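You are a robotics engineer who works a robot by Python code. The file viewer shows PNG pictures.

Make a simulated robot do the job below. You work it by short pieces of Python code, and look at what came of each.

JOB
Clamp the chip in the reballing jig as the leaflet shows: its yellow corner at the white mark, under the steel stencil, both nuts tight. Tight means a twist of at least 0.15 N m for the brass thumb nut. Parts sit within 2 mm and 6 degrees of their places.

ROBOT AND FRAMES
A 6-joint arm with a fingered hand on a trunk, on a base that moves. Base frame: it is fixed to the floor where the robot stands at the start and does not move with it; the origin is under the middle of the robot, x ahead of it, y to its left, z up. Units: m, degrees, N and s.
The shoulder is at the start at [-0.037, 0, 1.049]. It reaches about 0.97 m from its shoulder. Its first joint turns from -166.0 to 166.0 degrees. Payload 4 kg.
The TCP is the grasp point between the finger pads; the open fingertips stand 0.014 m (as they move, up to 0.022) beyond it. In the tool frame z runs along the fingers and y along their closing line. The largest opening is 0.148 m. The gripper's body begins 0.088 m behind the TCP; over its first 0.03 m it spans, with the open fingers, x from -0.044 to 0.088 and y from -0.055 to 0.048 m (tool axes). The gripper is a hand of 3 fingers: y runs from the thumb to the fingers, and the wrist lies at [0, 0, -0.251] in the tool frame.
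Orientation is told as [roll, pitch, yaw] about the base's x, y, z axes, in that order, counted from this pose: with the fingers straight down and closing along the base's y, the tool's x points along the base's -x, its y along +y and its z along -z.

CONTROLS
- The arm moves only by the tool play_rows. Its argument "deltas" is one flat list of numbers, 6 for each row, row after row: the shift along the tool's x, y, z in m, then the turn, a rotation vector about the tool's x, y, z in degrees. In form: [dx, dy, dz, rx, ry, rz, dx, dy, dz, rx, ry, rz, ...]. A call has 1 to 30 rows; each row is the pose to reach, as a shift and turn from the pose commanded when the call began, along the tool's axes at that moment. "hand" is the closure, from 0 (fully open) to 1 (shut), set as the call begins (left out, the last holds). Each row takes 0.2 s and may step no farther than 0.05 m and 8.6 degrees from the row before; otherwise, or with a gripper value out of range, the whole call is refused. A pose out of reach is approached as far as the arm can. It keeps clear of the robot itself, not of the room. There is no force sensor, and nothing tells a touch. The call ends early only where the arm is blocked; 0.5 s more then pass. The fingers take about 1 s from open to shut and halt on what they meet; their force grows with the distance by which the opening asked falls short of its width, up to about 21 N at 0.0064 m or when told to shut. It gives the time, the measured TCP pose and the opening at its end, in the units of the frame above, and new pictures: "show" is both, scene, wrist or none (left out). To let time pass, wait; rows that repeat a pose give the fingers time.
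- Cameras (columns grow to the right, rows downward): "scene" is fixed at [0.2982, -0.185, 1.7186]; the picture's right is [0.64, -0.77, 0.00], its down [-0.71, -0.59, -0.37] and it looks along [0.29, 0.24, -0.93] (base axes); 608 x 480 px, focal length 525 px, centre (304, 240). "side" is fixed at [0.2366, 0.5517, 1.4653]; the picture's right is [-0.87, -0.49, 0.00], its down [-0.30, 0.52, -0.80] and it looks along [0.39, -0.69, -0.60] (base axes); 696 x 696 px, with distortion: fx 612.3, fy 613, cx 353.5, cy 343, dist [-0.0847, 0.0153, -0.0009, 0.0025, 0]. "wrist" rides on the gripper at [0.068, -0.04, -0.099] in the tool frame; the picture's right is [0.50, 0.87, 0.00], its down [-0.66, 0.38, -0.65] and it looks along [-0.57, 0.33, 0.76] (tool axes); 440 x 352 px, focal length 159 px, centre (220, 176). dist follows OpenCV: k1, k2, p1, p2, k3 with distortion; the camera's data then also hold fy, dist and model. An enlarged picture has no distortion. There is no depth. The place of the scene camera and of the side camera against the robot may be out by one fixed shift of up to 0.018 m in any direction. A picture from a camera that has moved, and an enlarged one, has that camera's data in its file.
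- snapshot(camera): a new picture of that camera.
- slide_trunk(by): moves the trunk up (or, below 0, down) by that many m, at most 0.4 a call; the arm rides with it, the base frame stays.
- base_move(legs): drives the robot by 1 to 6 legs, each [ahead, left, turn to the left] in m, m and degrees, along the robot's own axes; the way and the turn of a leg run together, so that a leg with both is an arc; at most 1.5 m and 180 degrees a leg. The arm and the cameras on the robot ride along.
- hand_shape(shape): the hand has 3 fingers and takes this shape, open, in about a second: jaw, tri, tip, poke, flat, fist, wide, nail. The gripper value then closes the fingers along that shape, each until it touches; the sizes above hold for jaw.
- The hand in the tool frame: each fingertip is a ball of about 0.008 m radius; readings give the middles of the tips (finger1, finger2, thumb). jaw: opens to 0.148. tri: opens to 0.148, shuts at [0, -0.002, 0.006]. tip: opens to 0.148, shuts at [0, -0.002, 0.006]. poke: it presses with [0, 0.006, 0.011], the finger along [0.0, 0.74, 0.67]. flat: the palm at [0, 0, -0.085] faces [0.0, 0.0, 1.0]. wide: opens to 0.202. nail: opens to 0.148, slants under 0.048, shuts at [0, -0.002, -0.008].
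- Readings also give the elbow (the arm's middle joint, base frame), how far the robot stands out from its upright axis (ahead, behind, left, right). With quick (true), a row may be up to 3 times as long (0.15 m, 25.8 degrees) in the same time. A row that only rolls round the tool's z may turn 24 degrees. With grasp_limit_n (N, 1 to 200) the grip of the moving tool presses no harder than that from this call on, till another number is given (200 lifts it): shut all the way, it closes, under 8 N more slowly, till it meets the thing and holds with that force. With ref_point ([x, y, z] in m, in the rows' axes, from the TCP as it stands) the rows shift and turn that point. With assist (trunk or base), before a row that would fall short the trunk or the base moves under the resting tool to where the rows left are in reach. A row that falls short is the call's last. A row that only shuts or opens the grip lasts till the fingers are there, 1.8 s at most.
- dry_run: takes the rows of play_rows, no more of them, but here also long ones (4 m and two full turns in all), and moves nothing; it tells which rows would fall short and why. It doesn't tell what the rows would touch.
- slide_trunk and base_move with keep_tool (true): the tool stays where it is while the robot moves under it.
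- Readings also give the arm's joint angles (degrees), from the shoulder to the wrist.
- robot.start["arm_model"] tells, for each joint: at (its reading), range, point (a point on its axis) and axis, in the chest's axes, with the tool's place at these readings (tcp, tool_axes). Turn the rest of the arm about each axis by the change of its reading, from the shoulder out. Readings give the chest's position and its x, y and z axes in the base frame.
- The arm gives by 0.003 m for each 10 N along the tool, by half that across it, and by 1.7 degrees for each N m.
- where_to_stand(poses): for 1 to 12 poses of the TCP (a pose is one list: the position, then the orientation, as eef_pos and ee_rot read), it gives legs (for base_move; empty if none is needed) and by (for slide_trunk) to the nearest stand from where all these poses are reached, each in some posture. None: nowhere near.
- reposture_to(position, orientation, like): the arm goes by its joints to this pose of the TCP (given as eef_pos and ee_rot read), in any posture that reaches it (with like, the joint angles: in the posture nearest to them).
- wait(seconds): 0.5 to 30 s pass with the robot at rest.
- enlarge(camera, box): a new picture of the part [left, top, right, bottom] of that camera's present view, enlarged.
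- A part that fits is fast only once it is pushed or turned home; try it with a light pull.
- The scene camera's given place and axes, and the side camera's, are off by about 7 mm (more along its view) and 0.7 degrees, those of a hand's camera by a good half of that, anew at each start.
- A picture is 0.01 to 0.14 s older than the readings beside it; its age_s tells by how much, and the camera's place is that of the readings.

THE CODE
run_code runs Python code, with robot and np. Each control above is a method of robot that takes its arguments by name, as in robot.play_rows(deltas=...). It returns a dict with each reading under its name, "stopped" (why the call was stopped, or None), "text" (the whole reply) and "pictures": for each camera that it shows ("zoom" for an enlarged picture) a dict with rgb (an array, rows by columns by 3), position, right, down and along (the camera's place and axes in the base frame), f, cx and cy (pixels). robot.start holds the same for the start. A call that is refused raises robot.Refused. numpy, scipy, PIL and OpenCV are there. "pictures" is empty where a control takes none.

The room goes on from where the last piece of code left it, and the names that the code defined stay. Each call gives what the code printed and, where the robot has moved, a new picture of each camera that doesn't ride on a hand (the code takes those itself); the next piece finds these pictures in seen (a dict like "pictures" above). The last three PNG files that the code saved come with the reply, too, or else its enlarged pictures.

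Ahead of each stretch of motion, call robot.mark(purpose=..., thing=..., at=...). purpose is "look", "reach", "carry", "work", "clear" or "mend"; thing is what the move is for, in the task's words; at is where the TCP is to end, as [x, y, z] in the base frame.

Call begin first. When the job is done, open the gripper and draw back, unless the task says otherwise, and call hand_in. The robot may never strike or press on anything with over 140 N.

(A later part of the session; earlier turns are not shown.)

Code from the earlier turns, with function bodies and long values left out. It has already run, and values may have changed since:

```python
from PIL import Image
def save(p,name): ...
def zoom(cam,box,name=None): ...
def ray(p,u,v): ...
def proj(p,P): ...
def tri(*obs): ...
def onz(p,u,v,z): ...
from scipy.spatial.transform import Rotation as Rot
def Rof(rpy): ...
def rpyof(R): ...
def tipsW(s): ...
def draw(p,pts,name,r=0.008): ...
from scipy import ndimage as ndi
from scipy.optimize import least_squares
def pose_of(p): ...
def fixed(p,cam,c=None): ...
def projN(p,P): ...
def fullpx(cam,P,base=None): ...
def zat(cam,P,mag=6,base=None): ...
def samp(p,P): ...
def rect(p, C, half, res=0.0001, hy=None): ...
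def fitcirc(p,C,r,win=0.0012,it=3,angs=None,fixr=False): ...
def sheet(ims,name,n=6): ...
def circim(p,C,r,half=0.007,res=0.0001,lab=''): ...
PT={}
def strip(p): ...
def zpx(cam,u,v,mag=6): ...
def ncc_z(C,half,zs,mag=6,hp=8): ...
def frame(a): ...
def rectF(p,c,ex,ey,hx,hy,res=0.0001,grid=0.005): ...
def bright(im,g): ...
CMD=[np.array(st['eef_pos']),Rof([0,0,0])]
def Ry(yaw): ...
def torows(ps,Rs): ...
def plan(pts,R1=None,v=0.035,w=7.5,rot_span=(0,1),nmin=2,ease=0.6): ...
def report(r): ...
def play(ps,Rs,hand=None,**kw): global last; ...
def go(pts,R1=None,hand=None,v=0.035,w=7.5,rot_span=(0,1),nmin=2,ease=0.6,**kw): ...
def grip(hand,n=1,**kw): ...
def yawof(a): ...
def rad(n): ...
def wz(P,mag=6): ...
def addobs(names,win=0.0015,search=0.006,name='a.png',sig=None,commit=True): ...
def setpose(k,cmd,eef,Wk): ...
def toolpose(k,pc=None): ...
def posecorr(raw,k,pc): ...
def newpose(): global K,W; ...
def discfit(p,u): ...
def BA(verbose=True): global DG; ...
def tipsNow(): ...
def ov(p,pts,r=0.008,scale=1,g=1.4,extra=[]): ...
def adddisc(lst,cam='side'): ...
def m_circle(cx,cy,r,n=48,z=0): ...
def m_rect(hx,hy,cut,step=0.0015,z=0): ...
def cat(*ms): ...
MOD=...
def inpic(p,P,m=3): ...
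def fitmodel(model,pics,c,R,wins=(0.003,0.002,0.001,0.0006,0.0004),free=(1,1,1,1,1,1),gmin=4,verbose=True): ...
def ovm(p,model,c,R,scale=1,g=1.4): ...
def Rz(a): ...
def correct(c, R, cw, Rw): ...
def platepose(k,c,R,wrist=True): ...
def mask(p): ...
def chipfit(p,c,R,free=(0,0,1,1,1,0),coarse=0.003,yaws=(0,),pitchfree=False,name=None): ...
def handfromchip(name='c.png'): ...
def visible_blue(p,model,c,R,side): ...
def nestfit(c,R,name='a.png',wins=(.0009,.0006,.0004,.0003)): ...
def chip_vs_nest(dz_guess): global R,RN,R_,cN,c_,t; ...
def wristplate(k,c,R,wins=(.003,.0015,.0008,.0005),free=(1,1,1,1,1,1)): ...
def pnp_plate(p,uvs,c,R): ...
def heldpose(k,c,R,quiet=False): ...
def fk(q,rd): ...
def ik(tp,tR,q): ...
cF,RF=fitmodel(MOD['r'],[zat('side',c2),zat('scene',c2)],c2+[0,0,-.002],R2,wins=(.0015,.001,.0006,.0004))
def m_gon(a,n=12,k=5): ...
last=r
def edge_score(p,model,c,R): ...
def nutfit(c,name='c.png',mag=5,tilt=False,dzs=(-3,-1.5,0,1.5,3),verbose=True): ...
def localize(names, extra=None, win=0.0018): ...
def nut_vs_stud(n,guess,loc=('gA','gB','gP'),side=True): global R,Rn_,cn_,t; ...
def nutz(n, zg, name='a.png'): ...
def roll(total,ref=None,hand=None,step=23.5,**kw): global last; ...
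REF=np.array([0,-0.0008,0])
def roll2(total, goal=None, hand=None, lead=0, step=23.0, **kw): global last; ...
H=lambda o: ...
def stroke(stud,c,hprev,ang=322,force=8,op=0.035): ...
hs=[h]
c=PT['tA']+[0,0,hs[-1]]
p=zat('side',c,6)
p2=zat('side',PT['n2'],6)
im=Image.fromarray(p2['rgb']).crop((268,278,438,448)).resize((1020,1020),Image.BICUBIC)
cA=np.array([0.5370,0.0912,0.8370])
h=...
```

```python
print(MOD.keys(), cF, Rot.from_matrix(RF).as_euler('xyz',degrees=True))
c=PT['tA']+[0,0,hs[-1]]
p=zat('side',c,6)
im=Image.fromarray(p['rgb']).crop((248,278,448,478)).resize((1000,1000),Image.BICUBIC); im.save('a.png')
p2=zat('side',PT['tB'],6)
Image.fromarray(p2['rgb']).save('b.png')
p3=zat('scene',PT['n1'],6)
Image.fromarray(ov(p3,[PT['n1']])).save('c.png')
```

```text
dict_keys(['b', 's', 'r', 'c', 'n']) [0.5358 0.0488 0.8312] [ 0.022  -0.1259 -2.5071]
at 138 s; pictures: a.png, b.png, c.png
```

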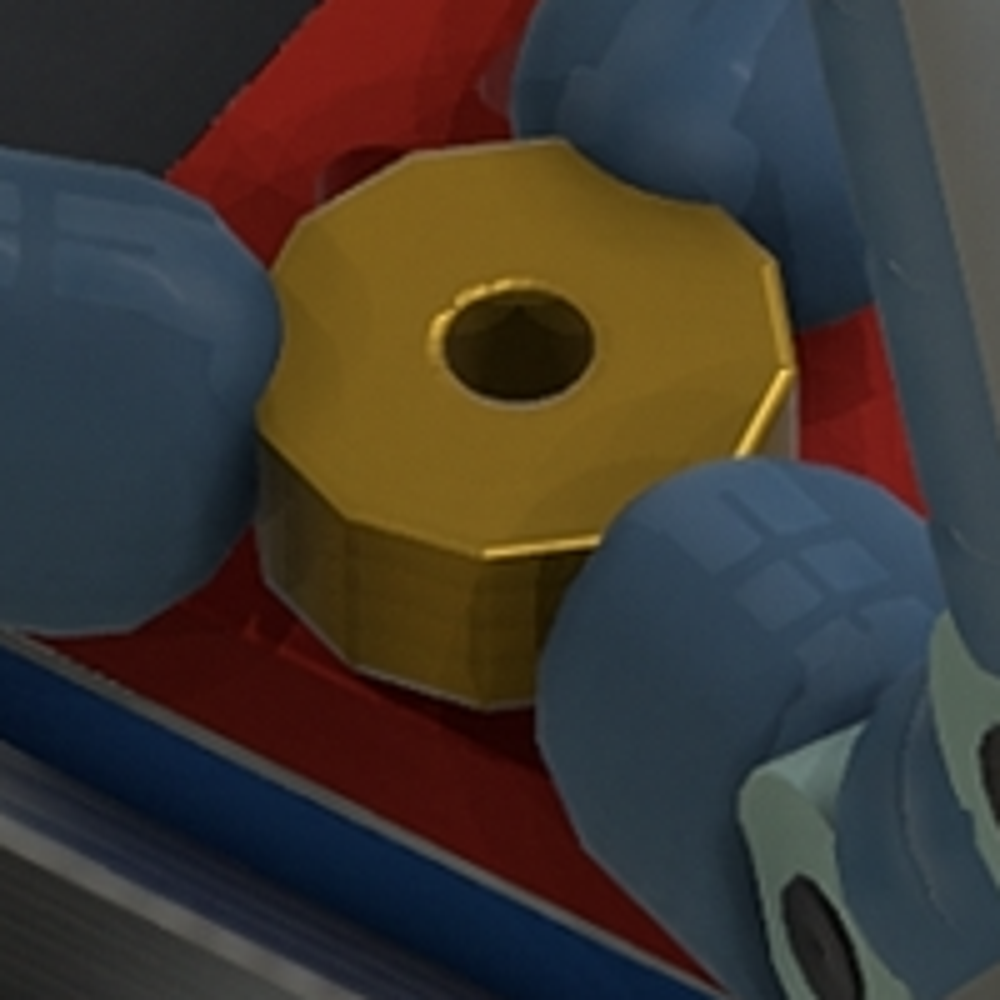

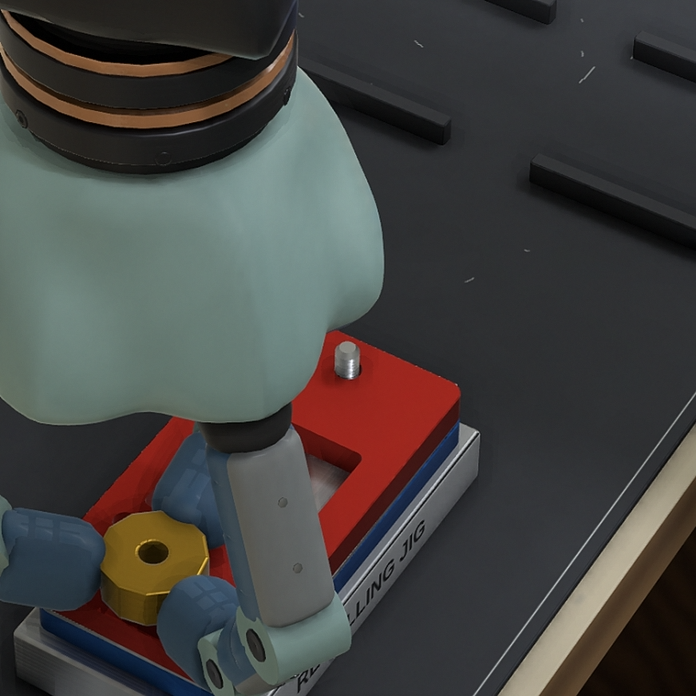

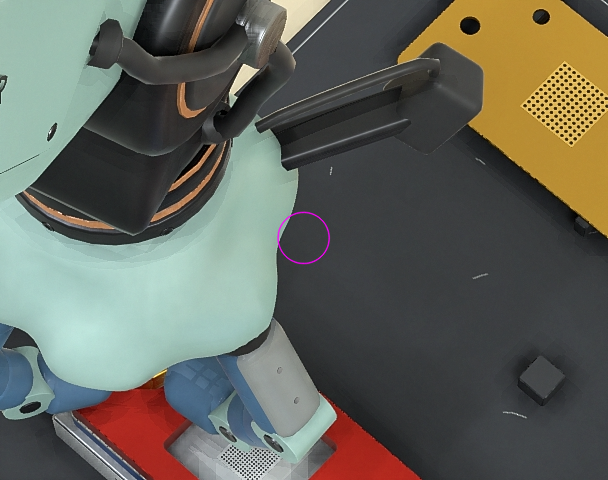

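```python
def nutyaw(n,h,name=None):
    c=PT[n]+[0,0,h]; p=zat('side',c); P,N=m_gon(.01215,k=9); A=np.arange(0,30,.25); sc=[]
    for a in A:
        Q=c+P@Rz(a).T; Nw=N@Rz(a).T
        i=samp(p,Q-Nw*.0003); o=samp(p,Q+Nw*.0003)
        brass=(i[:,0]>1.8*i[:,2])&(i[:,1]>0.55*i[:,0])
        sc.append((np.linalg.norm(i-o,axis=1)*brass).mean())
    sc=ndi.gaussian_filter1d(np.array(sc),3,mode='wrap'); a=A[sc.argmax()]
    c1,R1=fitmodel(MOD['n'],[p],c,Rz(a),wins=(.0004,.0003,.0003),free=(0,0,1,0,0,0),verbose=False)
    y=Rot.from_matrix(R1).as_euler('xyz',degrees=True)[2]
    print('nut yaw mod 30:',a,round(y%30,2),'contrast',round(sc.max()/sc.min(),2))
    if name: Image.fromarray(ovm(p,MOD['n'],c1,R1,2,g=1.0)).save(name)
    return y%30
y0=nutyaw('tA',hs[-1])
cA=np.array([0.5371,0.0912,0.8360])
robot.mark(purpose='work',thing='brass thumb nut',at=[float(x) for x in cA])
roll2(-58,cA,hand=H(0.035),lead=1)
y1=nutyaw('tA',hs[-1])
r=roll2(28,cA,hand=1.0,lead=1,grasp_limit_n=200)
y2=nutyaw('tA',hs[-1],'b.png'); nutz('tA',hs[-1],'a.png'); print(r['text'])
```

```text
nut yaw mod 30: 7.5 8.45 contrast 1.32
t 140.7 pos [0.5374, 0.0913, 0.8362] rot [0.2, -0.1, 178.2] w 0.0347 stopped None | meas-cmd mm [0.3279 0.8995 0.2   ] deg [-0.2   0.11  0.2 ]
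   tips [[0.0216, 0.0122, -0.0082], [-0.022, 0.0125, -0.0079], [0.0002, -0.0266, -0.0076]] j [-10.8, 25.4, 0.0, 105.0, -3.2, 39.6, 105.0]
nut yaw mod 30: 9.0 9.91 contrast 1.21
t 142.4 pos [0.5364, 0.0905, 0.835] rot [0.1, -0.3, 150.3] w 0.0201 stopped None | meas-cmd mm [-0.3    -0.0072 -1.    ] deg [0.06 0.31 0.3 ]
   tips [[0.016, 0.0048, -0.0086], [-0.0116, 0.0108, -0.0095], [-0.0008, -0.0186, -0.009]] j [-10.6, 25.5, 0.0, 105.2, -2.7, 39.5, 132.3]
nut yaw mod 30: 9.5 9.49 contrast 1.27
side: nut top over stud tip 7.4 across [0.04 0.02] r 3.36 res 0.023
t: 142.4
eef_pos: [0.5364, 0.0905, 0.835]
ee_rot: [0.1, -0.3, 150.3]
grip_width: 0.0201
shape: nail
fingertips: [[0.016, 0.0048, -0.0086], [-0.0116, 0.0108, -0.0095], [-0.0008, -0.0186, -0.009]]
joint angles: [-10.6, 25.5, 0.0, 105.2, -2.7, 39.5, 132.3]
elbow: [0.2955, 0.0357, 1.3275]
joints allow a turn about the tool's z of: [40.0, -300.0]
trunk travel left (down, up): [-0.199, 0.118]
robot x, y, heading: [0.0902, 0.0006, 0.4]
stands out: [0.56, 0.309, 0.359, 0.26]
chest position: [0.0199, -0.0002, 1.054]
chest axes: [[0.9838, 0.0019, -0.1793], [-0.002, 1.0, 0.0], [0.1793, 0.0003, 0.9838]]
at 142 s; pictures: scene, side, b.png, a.png
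```

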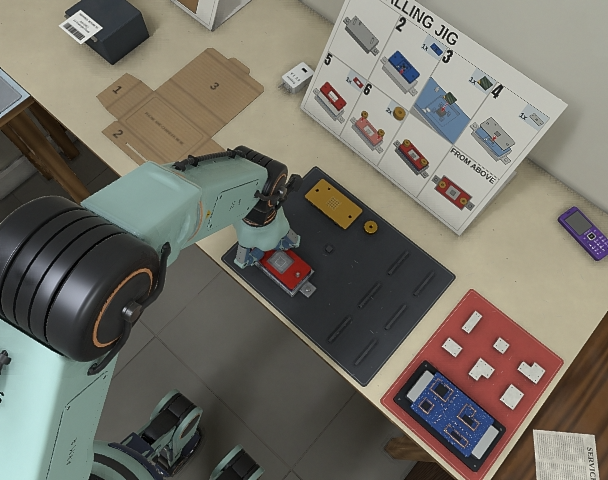

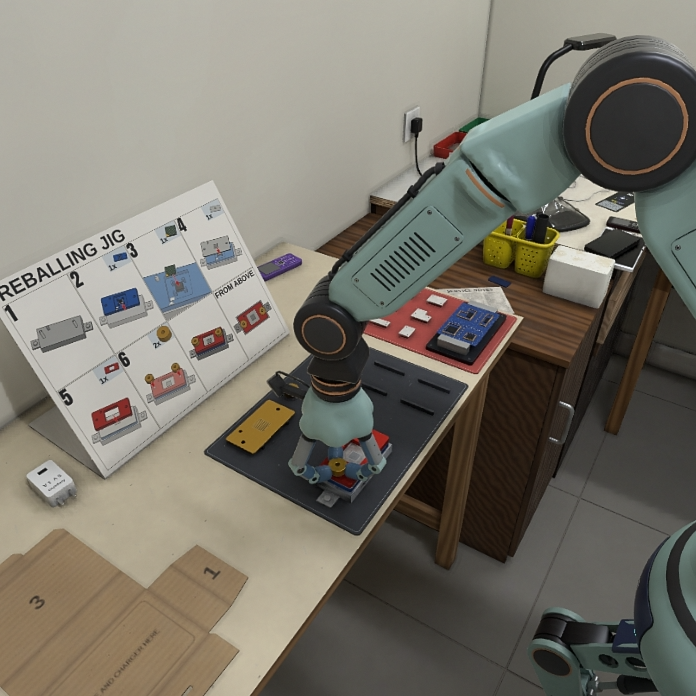

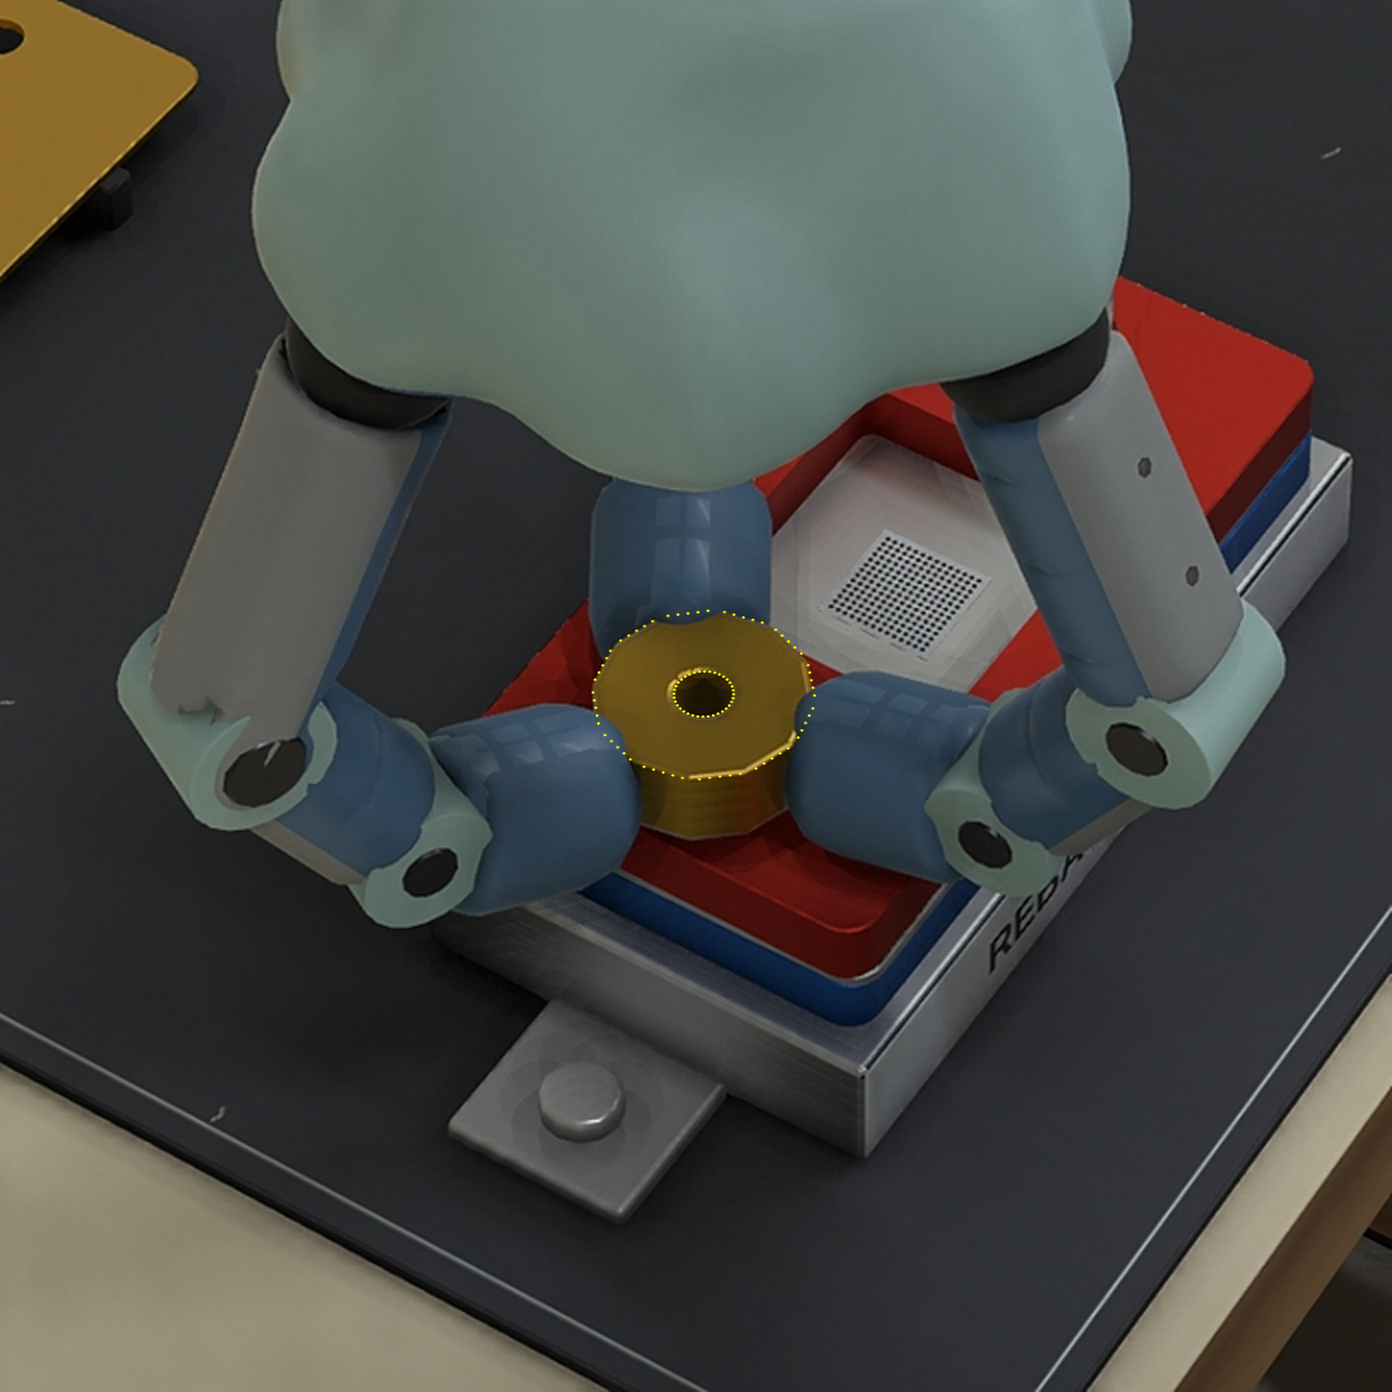

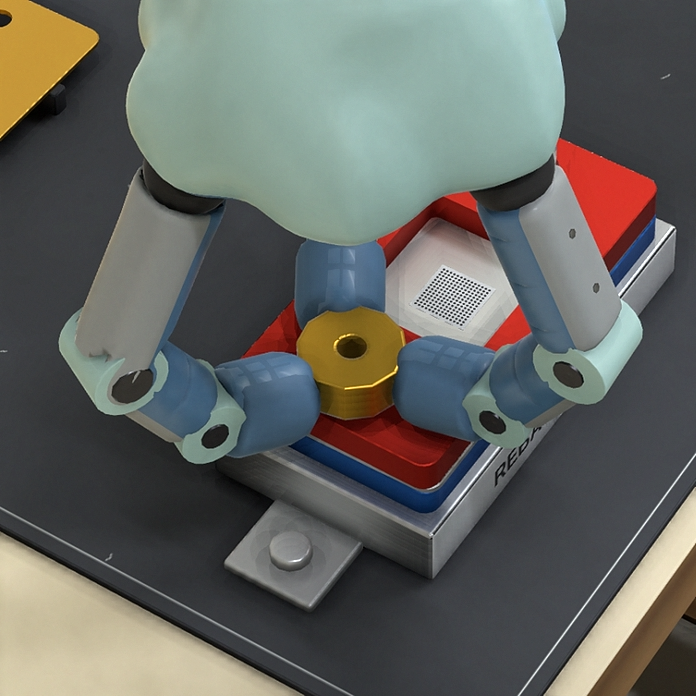

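```python
r=roll2(32,cA)
y3=nutyaw('tA',hs[-1]); nutz('tA',hs[-1],'a.png')
def grabW():
    b=robot.snapshot(camera='wrist')['pictures']['wrist']
    return b,[robot.enlarge(camera='wrist',box=bx)['pictures']['zoom'] for bx in ([0,0,220,176],[220,0,440,176])]
WL,ZL=grabW(); eL=list(last['ee_rot'])
Image.fromarray(np.hstack([z['rgb'] for z in ZL])).save('b.png')
```

```text
t 143.5 pos [0.5364, 0.0884, 0.836] rot [0.1, -0.1, 118.2] w 0.0196 stopped None | meas-cmd mm [ 0.0064 -2.4244  0.    ] deg [0.04 0.14 0.2 ]
   tips [[0.0139, 0.0058, -0.0091], [-0.0146, 0.0108, -0.0085], [-0.0008, -0.0186, -0.009]] j [-10.6, 25.4, 0.0, 105.3, -2.9, 39.3, 164.6]
nut yaw mod 30: 12.0 13.2 contrast 1.27
side: nut top over stud tip 7.33 across [0.03 0.02] r 3.36 res 0.022
at 144 s; pictures: scene, side, a.png, b.png
```

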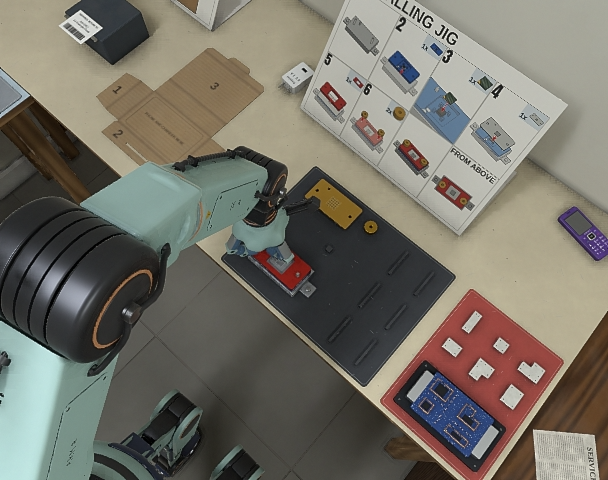

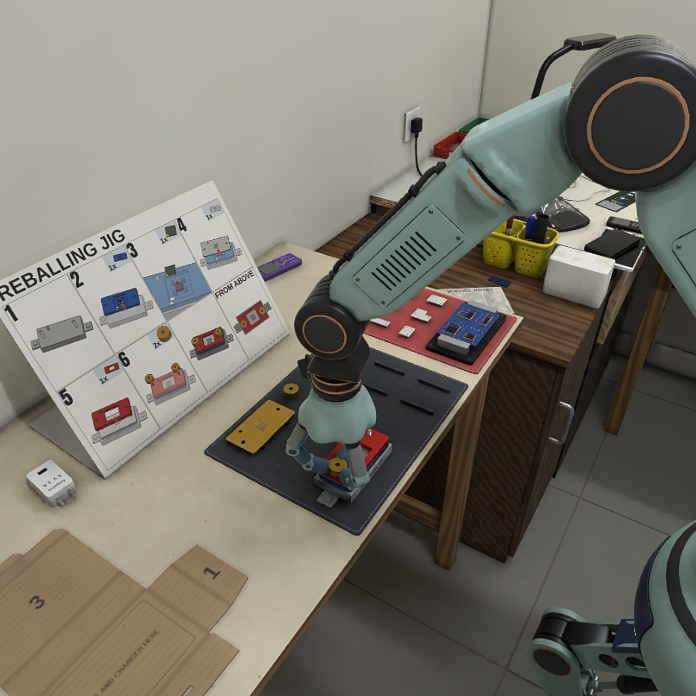

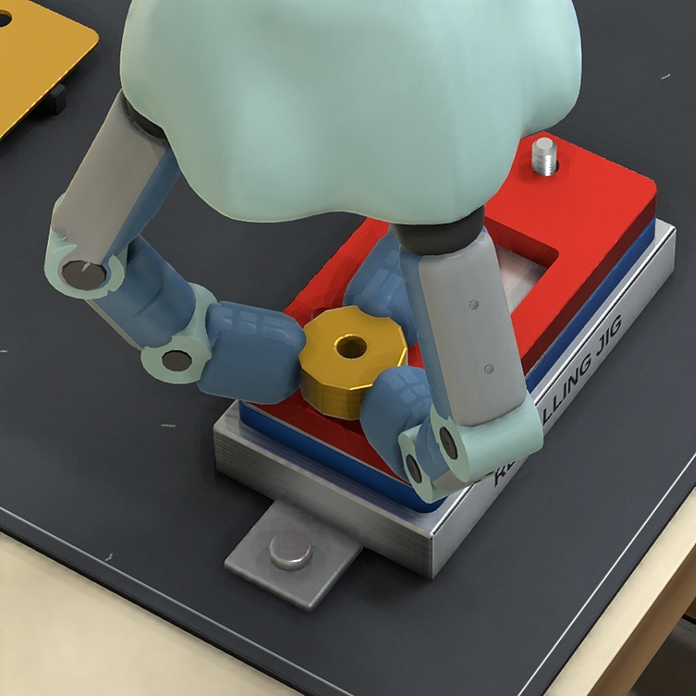

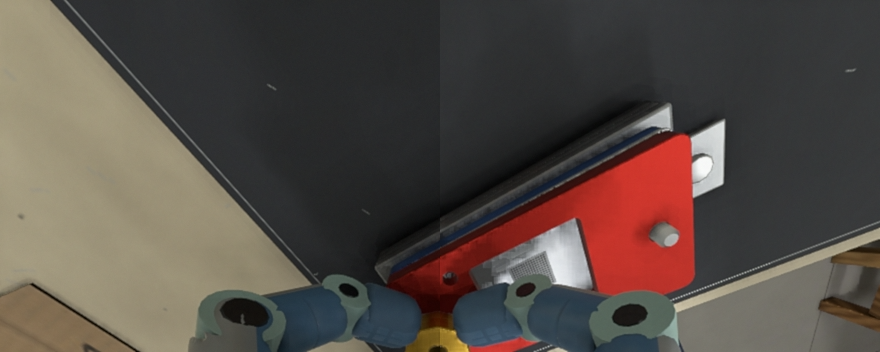

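```python
import cv2
def relrot(A,B,mask=None):
    # small rigid motion of the wrist camera between two pictures, from far (room) and near (table) texture; returns the turn about the base's z
    a=cv2.cvtColor(A['rgb'],cv2.COLOR_RGB2GRAY); b=cv2.cvtColor(B['rgb'],cv2.COLOR_RGB2GRAY)
    m=np.full(a.shape,255,np.uint8); m[135:,60:375]=0; m[230:,30:]=0
    pts=cv2.goodFeaturesToTrack(a,300,0.01,4,mask=m)
    q,st,er=cv2.calcOpticalFlowPyrLK(a,b,pts,None,winSize=(13,13),maxLevel=1); ok=st[:,0]==1
    u=pts[ok,0]; v=q[ok,0]
    Rc=np.stack([A['right'],A['down'],A['along']],1); f=A['f']; c0=np.array([A['cx'],A['cy']])
    d=np.c_[(u+.5-c0)/f,np.ones(len(u))]@Rc.T; o=np.array(A['position'])
    X=o+d*((0.805-o[2])/np.minimum(d[:,2],-0.05))[:,None]
    far=(X[:,0]<0.47); X[far]=o+d[far]/np.linalg.norm(d[far],axis=1)[:,None]*1.2
    def res(x):
        R2=Rot.from_rotvec(x[:3]).as_matrix()@Rc; Y=(X-o-x[3:])@R2
        return (Y[:,:2]/Y[:,2:]*f+c0-.5-v).ravel()
    s=least_squares(res,np.zeros(6),loss='cauchy',f_scale=0.1,x_scale=1e-3)
    print('n',len(u),'far',far.sum(),'turn deg',np.degrees(s.x[:3]).round(3),'shift mm',(s.x[3:]*1e3).round(2),'res',np.median(abs(s.fun)).round(3))
    return np.degrees(s.x[2])
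grip(H(0.035))
WU,ZU=grabW()
dy=relrot(WL,WU); print('twist by the spring of the wrist, N m',-dy/1.7)
y4=nutyaw('tA',0.00733); nutz('tA',0.0073,'a.png')
```

```text
t 144.7 pos [0.5381, 0.0909, 0.8369] rot [0.0, -0.1, 118.1] w 0.0355 stopped None | meas-cmd mm [1.7064 0.0756 0.9   ] deg [0.09 0.05 0.1 ]
   tips [[0.0219, 0.0131, -0.0094], [-0.0217, 0.0135, -0.008], [0.0012, -0.0259, -0.0069]] j [-10.7, 25.3, 0.0, 105.2, -3.0, 39.5, 164.9]
n 96 far 38 turn deg [-0.063  0.036 -0.093] shift mm [0.34 1.91 0.97] res 0.409
twist by the spring of the wrist, N m 0.05452898928916682
nut yaw mod 30: 15.25 14.77 contrast 1.16
side: nut top over stud tip 7.53 across [0.03 0.02] r 3.37 res 0.019
at 145 s; pictures: scene, side, a.png
```

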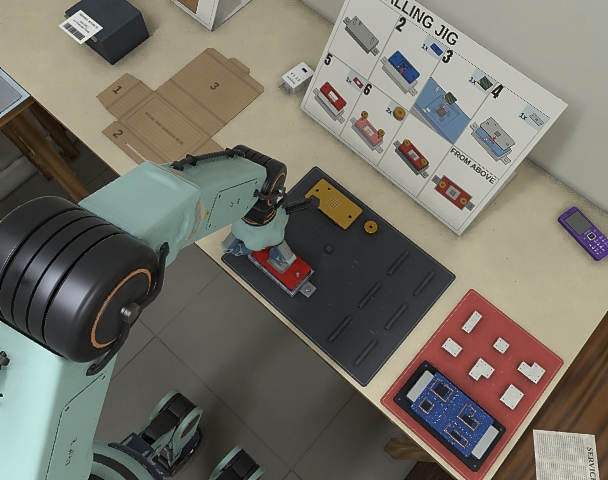

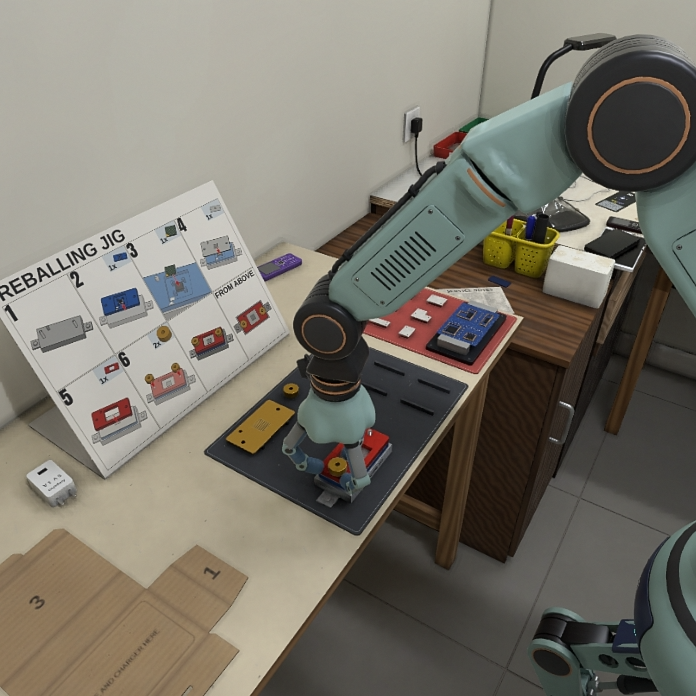

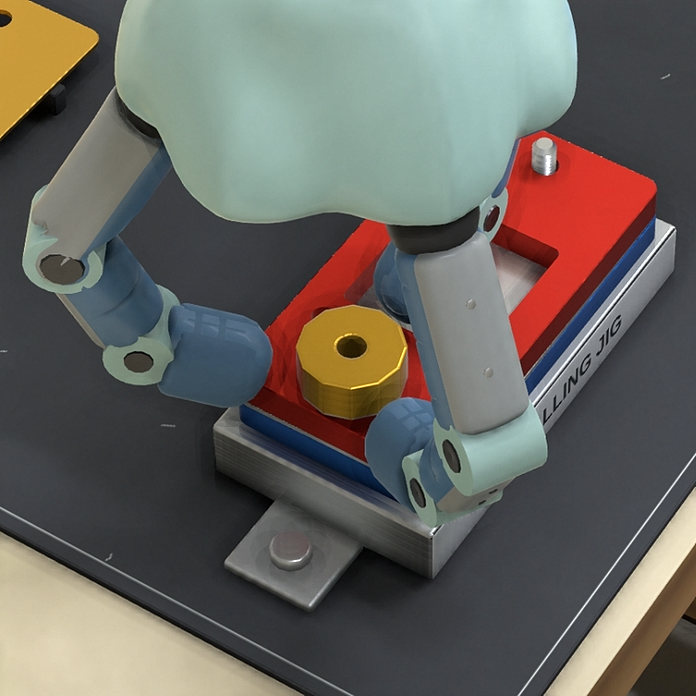

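```python
def nutyawW(n,h,name=None):
    newpose(); c,R=nutfit(PT[n]+[0,0,h],name=name,dzs=(0,),verbose=False)
    y=Rot.from_matrix(R).as_euler('xyz',degrees=True)[2]%30; print('wrist: nut yaw mod 30',round(y,2)); return y
def wind():
    f=np.array(last['fingertips']); c=f[:,:2].mean(0)
    print('   finger angles',np.degrees(np.arctan2(f[:,1]-REF[1],f[:,0])).round(1))
nutyawW('tA',0.0074)
cA=np.array([0.5371,0.0912,0.8358])
roll2(-132,cA)
roll2(112,cA,hand=1.0,lead=2,grasp_limit_n=200); wind()
nutyaw('tA',0.0073); nutz('tA',0.0072,'a.png'); nutyawW('tA',0.0073,'b.png')
```

```text
wrist: nut yaw mod 30 14.97
t 146.5 pos [0.5379, 0.091, 0.8367] rot [-0.1, 0.2, -109.8] w 0.0358 stopped None | meas-cmd mm [0.0482 0.0736 0.9   ] deg [0.22 0.03 0.2 ]
   tips [[0.0219, 0.0131, -0.0094], [-0.0217, 0.0135, -0.008], [0.0012, -0.0259, -0.0069]] j [-10.6, 25.5, 0.0, 104.9, -2.7, 39.5, 32.5]
t 149.4 pos [0.5433, 0.085, 0.8332] rot [-0.3, -0.1, 137.8] w 0.012 stopped None | meas-cmd mm [ 6.7353 -5.6055 -2.6   ] deg [ 0.29 -0.13 -0.2 ]
   tips [[0.0095, 0.0024, -0.011], [0.0031, 0.013, -0.0142], [0.0001, -0.0157, -0.0093]] j [-10.1, 25.7, 0.0, 104.8, -2.6, 39.2, 144.3]
   finger angles [ 18.6  77.3 -89.6]
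nut yaw mod 30: 13.0 14.08 contrast 1.35
side: nut top over stud tip 7.34 across [0.03 0.02] r 3.37 res 0.022
wrist: nut yaw mod 30 14.48
at 149 s; pictures: scene, side, a.png, b.png
```

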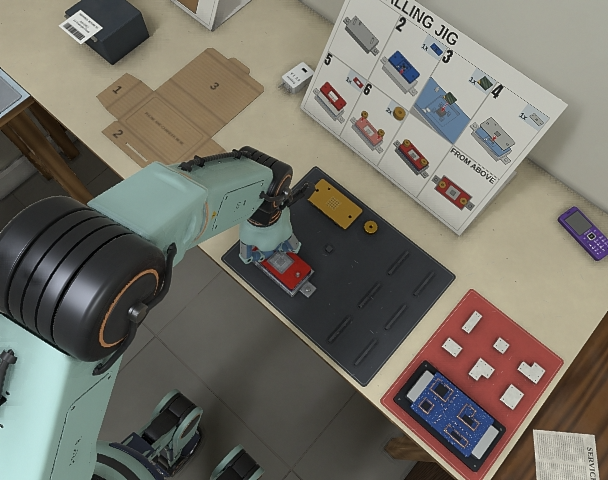

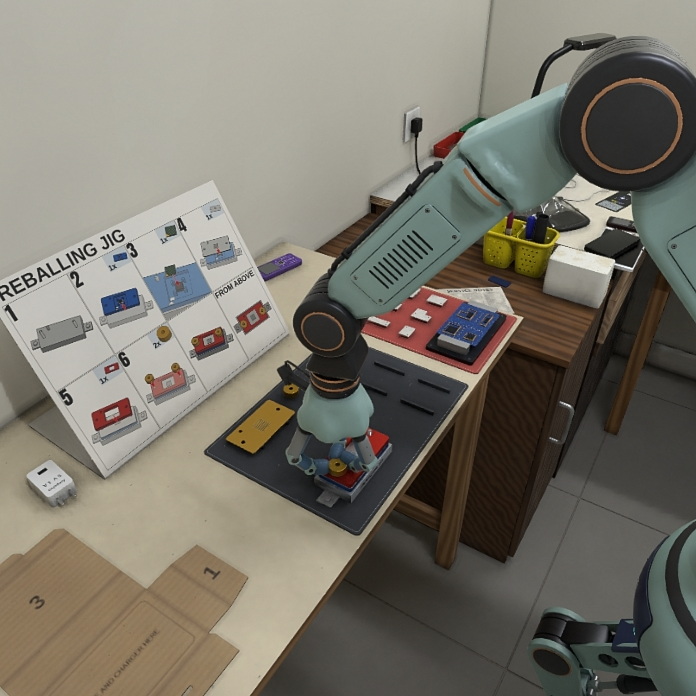

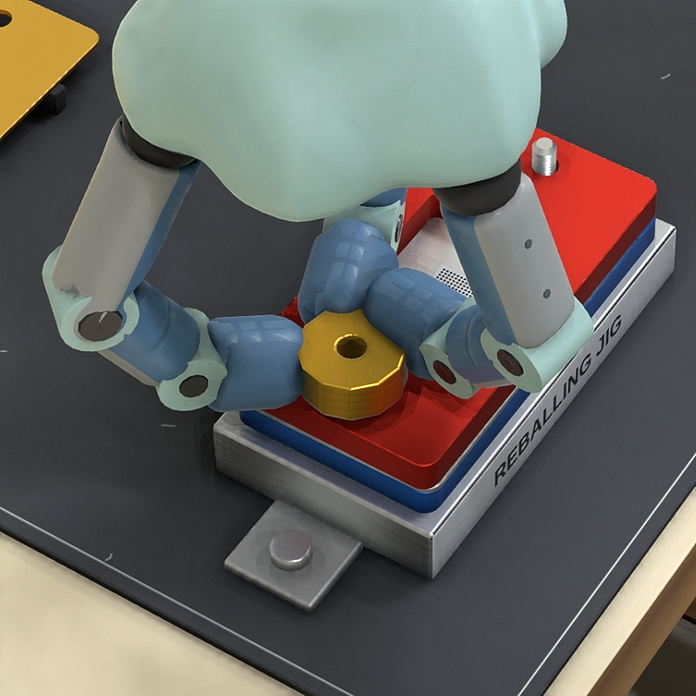

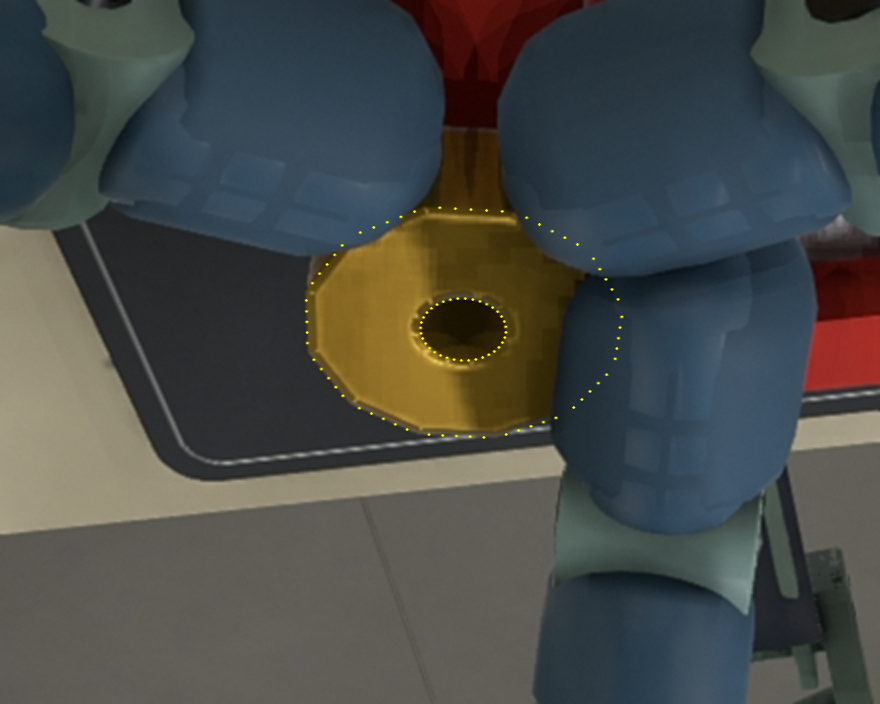

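```python
grip(H(0.036))
def crop(p,P,w=100,s=1000,model=None):
    u,v=projN(p,np.array(P)[None])[0]; 
    im=Image.fromarray(p['rgb']) if model is None else Image.fromarray(model)
    k=im.size[0]/p['rgb'].shape[1]
    return im.crop((int((u-w)*k),int((v-w)*k),int((u+w)*k),int((v+w)*k))).resize((s,s),Image.BICUBIC)
y=nutyaw('tA',0.0074); h,_=nutz('tA',0.0074,None); yw=nutyawW('tA',0.0074,'b.png')
c=PT['tA']+[0,0,h]; p=zat('side',c)
crop(p,c,80,model=ovm(p,MOD['n'],c,Rz(y),4,g=1.0)).save('a.png')
```

```text
t 150.7 pos [0.5365, 0.0901, 0.8374] rot [0.1, 0.2, 138.0] w 0.0384 stopped None | meas-cmd mm [-0.0647 -0.5055  1.6   ] deg [-0.21 -0.08 -0.  ]
   tips [[0.0227, 0.0131, -0.0078], [-0.024, 0.014, -0.0074], [0.0003, -0.0262, -0.0084]] j [-10.8, 25.3, 0.0, 105.3, -3.3, 39.3, 145.2]
nut yaw mod 30: 14.75 15.1 contrast 1.22
side: nut top over stud tip 7.55 across [0.03 0.02] r 3.38 res 0.017
wrist: nut yaw mod 30 15.0
at 151 s; pictures: scene, side, b.png, a.png
```

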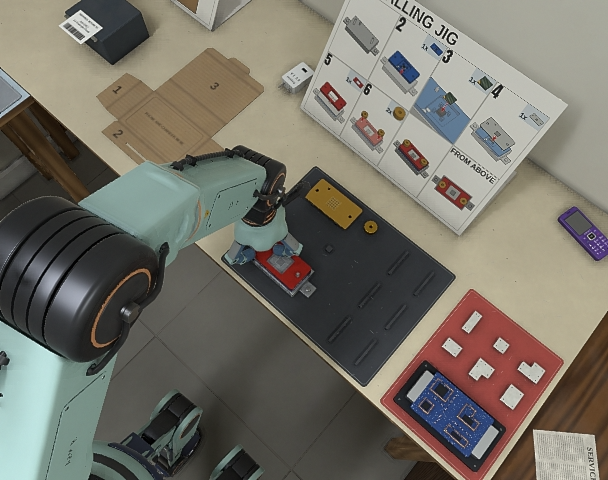

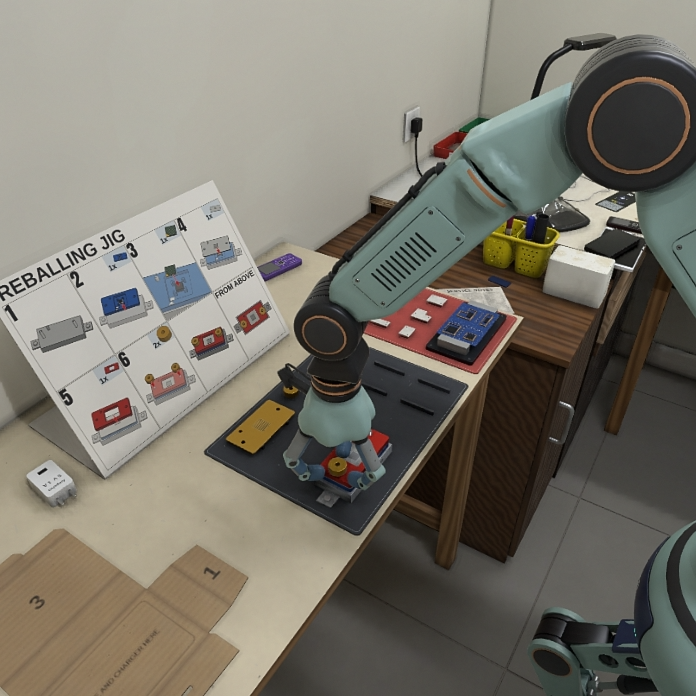

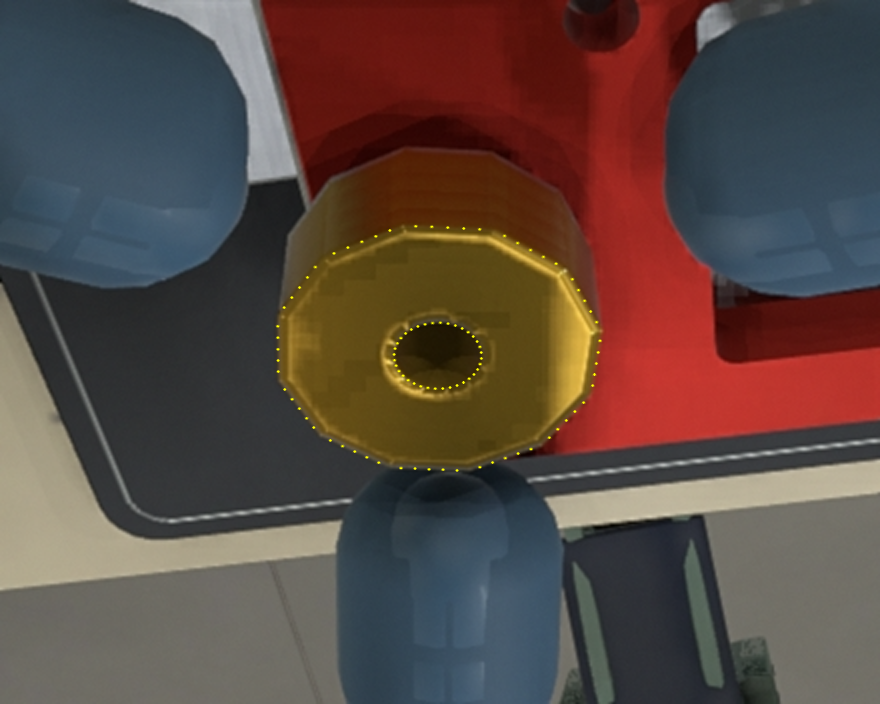

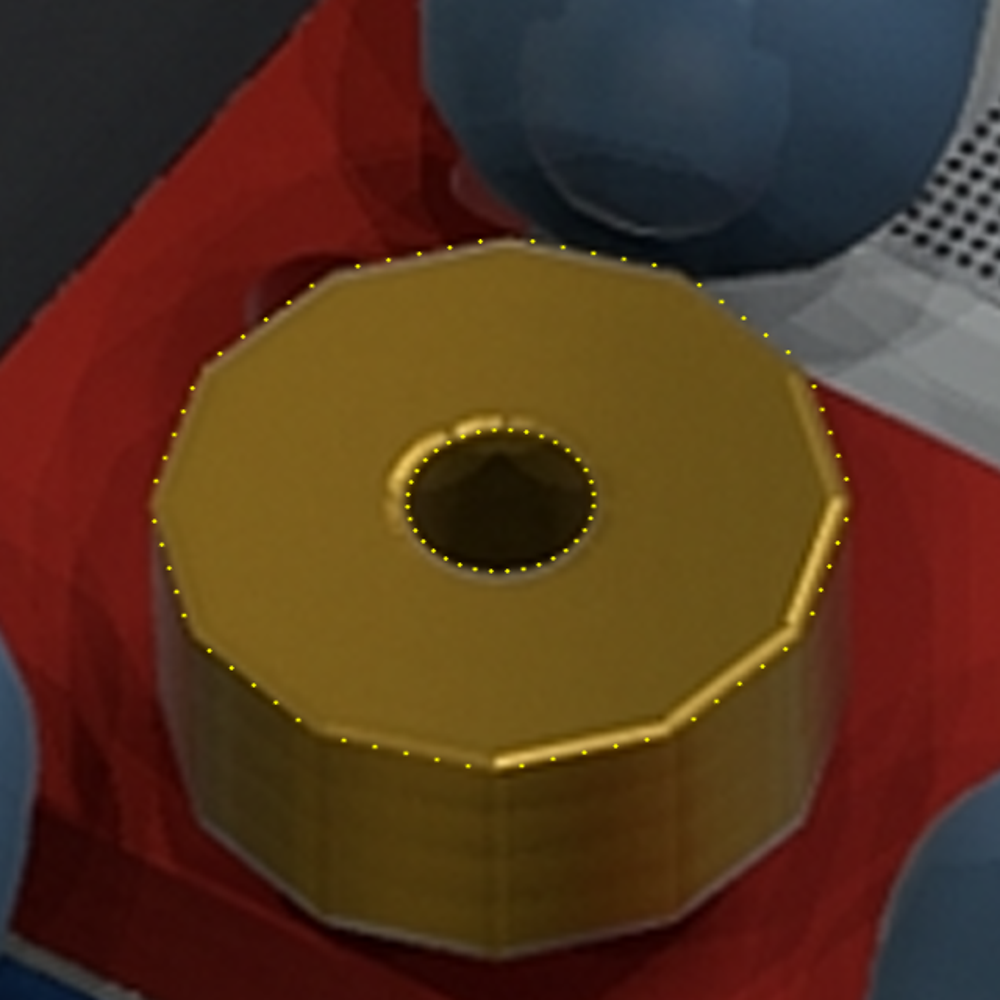

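```python
def grabW2():
    b=robot.snapshot(camera='wrist')['pictures']['wrist']
    return [robot.enlarge(camera='wrist',box=bx)['pictures']['zoom'] for bx in ([0,0,220,176],[220,0,440,176],[0,176,220,352],[220,176,440,352])]
def relrot2(As,Bs,show=None):
    U=[];V=[];XX=[];PI=[];vis=[]
    for k,(A,B) in enumerate(zip(As,Bs)):
        a=cv2.cvtColor(A['rgb'],cv2.COLOR_RGB2GRAY); b=cv2.cvtColor(B['rgb'],cv2.COLOR_RGB2GRAY)
        def hand(im):
            im=im.astype(int); return ((im[...,2]>im[...,0]+14)|(im[...,1]>im[...,0]+10))
        m=~ndi.binary_dilation(hand(A['rgb'])|hand(B['rgb']),iterations=16)
        pts=cv2.goodFeaturesToTrack(a,150,0.02,7,mask=m.astype(np.uint8)*255,blockSize=7)
        if pts is None: continue
        q,st,er=cv2.calcOpticalFlowPyrLK(a,b,pts,None,winSize=(19,19),maxLevel=2)
        q2,st2,_=cv2.calcOpticalFlowPyrLK(b,a,q,None,winSize=(19,19),maxLevel=2)
        ok=(st[:,0]==1)&(np.linalg.norm(q2-pts,axis=2)[:,0]<0.2); u=pts[ok,0]; v=q[ok,0]
        Rc=np.stack([A['right'],A['down'],A['along']],1); f=A['f']; c0=np.array([A['cx'],A['cy']]); o=np.array(A['position'])
        d=np.c_[(u+.5-c0)/f,np.ones(len(u))]@Rc.T; dz=np.minimum(d[:,2],-0.05)
        X=o+d*((0.80-o[2])/dz)[:,None]; Xj=o+d*((0.8312-o[2])/dz)[:,None]
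        onj=(abs(Xj[:,0]-cF[0])<0.031)&(abs(Xj[:,1]-cF[1])<0.06); X[onj]=Xj[onj]
        far=(X[:,0]<0.47)&~onj; X[far]=o+d[far]/np.linalg.norm(d[far],axis=1)[:,None]*0.9
        PI.append((Rc,f,c0,o,X,v,u,far))
    def res(x):
        out=[]
        for Rc,f,c0,o,X,v,u,far in PI:
            R2=Rot.from_rotvec(x[:3]).as_matrix()@Rc; Y=(X-o-x[3:])@R2; out.append((Y[:,:2]/Y[:,2:]*f+c0-.5-v).ravel())
        return np.concatenate(out)
    s=least_squares(res,np.zeros(6),loss='cauchy',f_scale=0.3,x_scale=1e-3)
    print('n',[len(p[4]) for p in PI],'far',[p[7].sum() for p in PI],'turn deg',np.degrees(s.x[:3]).round(3),'shift mm',(s.x[3:]*1e3).round(2),'res',np.median(abs(s.fun)).round(3))
    if show:
        ims=[]
        for A,p in zip(As,PI):
            im=A['rgb'].copy()
            for a_,b_ in zip(p[6],p[5]): cv2.line(im,tuple(int(x) for x in a_),tuple(int(x) for x in a_+(b_-a_)*5),(0,255,0),1); cv2.circle(im,tuple(int(x) for x in a_),2,(255,0,255),-1)
            ims.append(im)
        Image.fromarray(np.hstack(ims[:2]) if len(ims)<4 else np.vstack([np.hstack(ims[:2]),np.hstack(ims[2:])])).save(show)
    return np.degrees(s.x[2])
relrot2(ZL,ZU,'a.png')
print(last["joints allow a turn about the tool's z of"], [ (z['f'],z['cx'],z['cy'],z['rgb'].shape,z.get('age_s')) for z in ZL+ZU])
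```

```text
n [6, 28] far [np.int64(0), np.int64(8)] turn deg [-0.01  -0.002 -0.059] shift mm [0.21 1.3  0.98] res 0.209
[20.0, -310.0] [(317.5, 440.0, 352.0, (352, 440, 3), 0.049), (317.5, 0.0, 352.0, (352, 440, 3), 0.049), (317.5, 440.0, 352.0, (352, 440, 3), 0.02), (317.5, 0.0, 352.0, (352, 440, 3), 0.02)]
at 151 s; pictures: a.png
```

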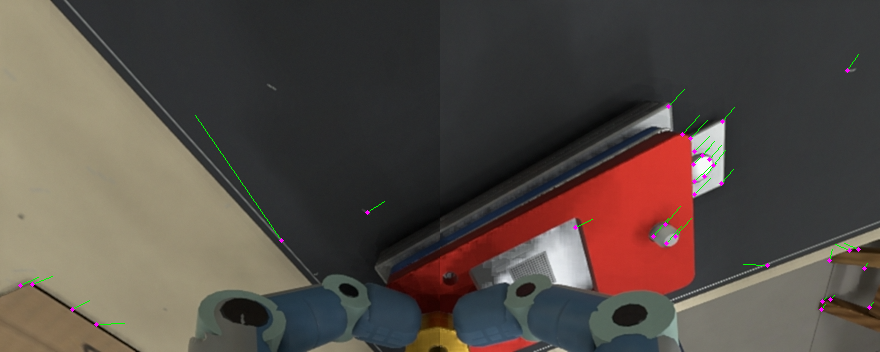

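```python
for cam in ('side','scene'):
    p=zat(cam,PT['n2']); C,r_,res=fitcirc(p,PT['n2'],.00333,win=.0018); print(cam,'nut 2 offset mm',((C-PT['n2'])*1e3).round(2),r_,res)
ps=[zat('side',cF,5),zat('scene',cF,6)]
c_,R_=fitmodel(MOD['r'],ps,cF,RF,wins=(0.001,0.0006,0.0004)); print((c_-cF)*1e3)
Image.fromarray(ovm(ps[1],MOD['r'],c_,R_,2,g=1.0)).save('a.png')
n2=PT['n2'].copy()
pp,RR=plan([[CMD[0][0],CMD[0][1],0.856],[0.60,0.045,0.872],[n2[0]-0.012,n2[1]+0.009,0.850],[n2[0],n2[1],0.830]],Ry(280),v=0.035,w=8.2,rot_span=(0.08,1),ease=0.3)
print(len(pp)); print(np.c_[pp,[rpyof(R)[2] for R in RR]].round(4))
print(robot.dry_run(deltas=torows(pp,RR))['text'])
```

```text
side nut 2 offset mm [ 0.12 -0.11  0.  ] 0.003354796096208104 0.03792444428159909
scene nut 2 offset mm [-0.02  0.06  0.  ] 0.0033494271463809294 0.025532111418699557
fit [0.5355 0.049  0.8311] rpy [ 0.03  0.02 -2.63] med res [(201, np.float64(0.077)), (269, np.float64(0.044))]
[-0.2741  0.1594 -0.1192]
22
[[   0.5366    0.0906    0.8455  138.    ]
 [   0.5366    0.0906    0.8542  138.    ]
 [   0.5373    0.0901    0.8583  142.7336]
 [   0.5415    0.0872    0.8618  149.332 ]
 [   0.5489    0.0819    0.8649  156.2956]
 [   0.5591    0.0746    0.8676  163.5723]
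 [   0.5712    0.066     0.8697  171.11  ]
 [   0.5838    0.0569    0.8712  178.8564]
 [   0.5956    0.0483    0.8719 -173.2407]
 [   0.6056    0.0407    0.8719 -165.2334]
 [   0.6158    0.0328    0.8713 -157.1739]
 [   0.6262    0.0246    0.8701 -149.1144]
 [   0.6366    0.0164    0.8684 -141.1071]
 [   0.6468    0.0082    0.8662 -133.2042]
 [   0.6564    0.0004    0.8636 -125.4578]
 [   0.6654   -0.0068    0.8606 -117.9202]
 [   0.6736   -0.0133    0.8574 -110.6434]
 [   0.6808   -0.019     0.854  -103.6798]
 [   0.687    -0.0238    0.8505  -97.0815]
 [   0.6921   -0.0277    0.8453  -90.9006]
 [   0.6963   -0.0309    0.8376  -85.1894]
 [   0.6998   -0.0335    0.83    -80.    ]]
every row is in reach
fingertips at the last pose, as now bent (base frame): [[0.709, -0.009, 0.838], [0.718, -0.055, 0.838], [0.674, -0.038, 0.838]]
at 151 s; pictures: scene, side, a.png
```

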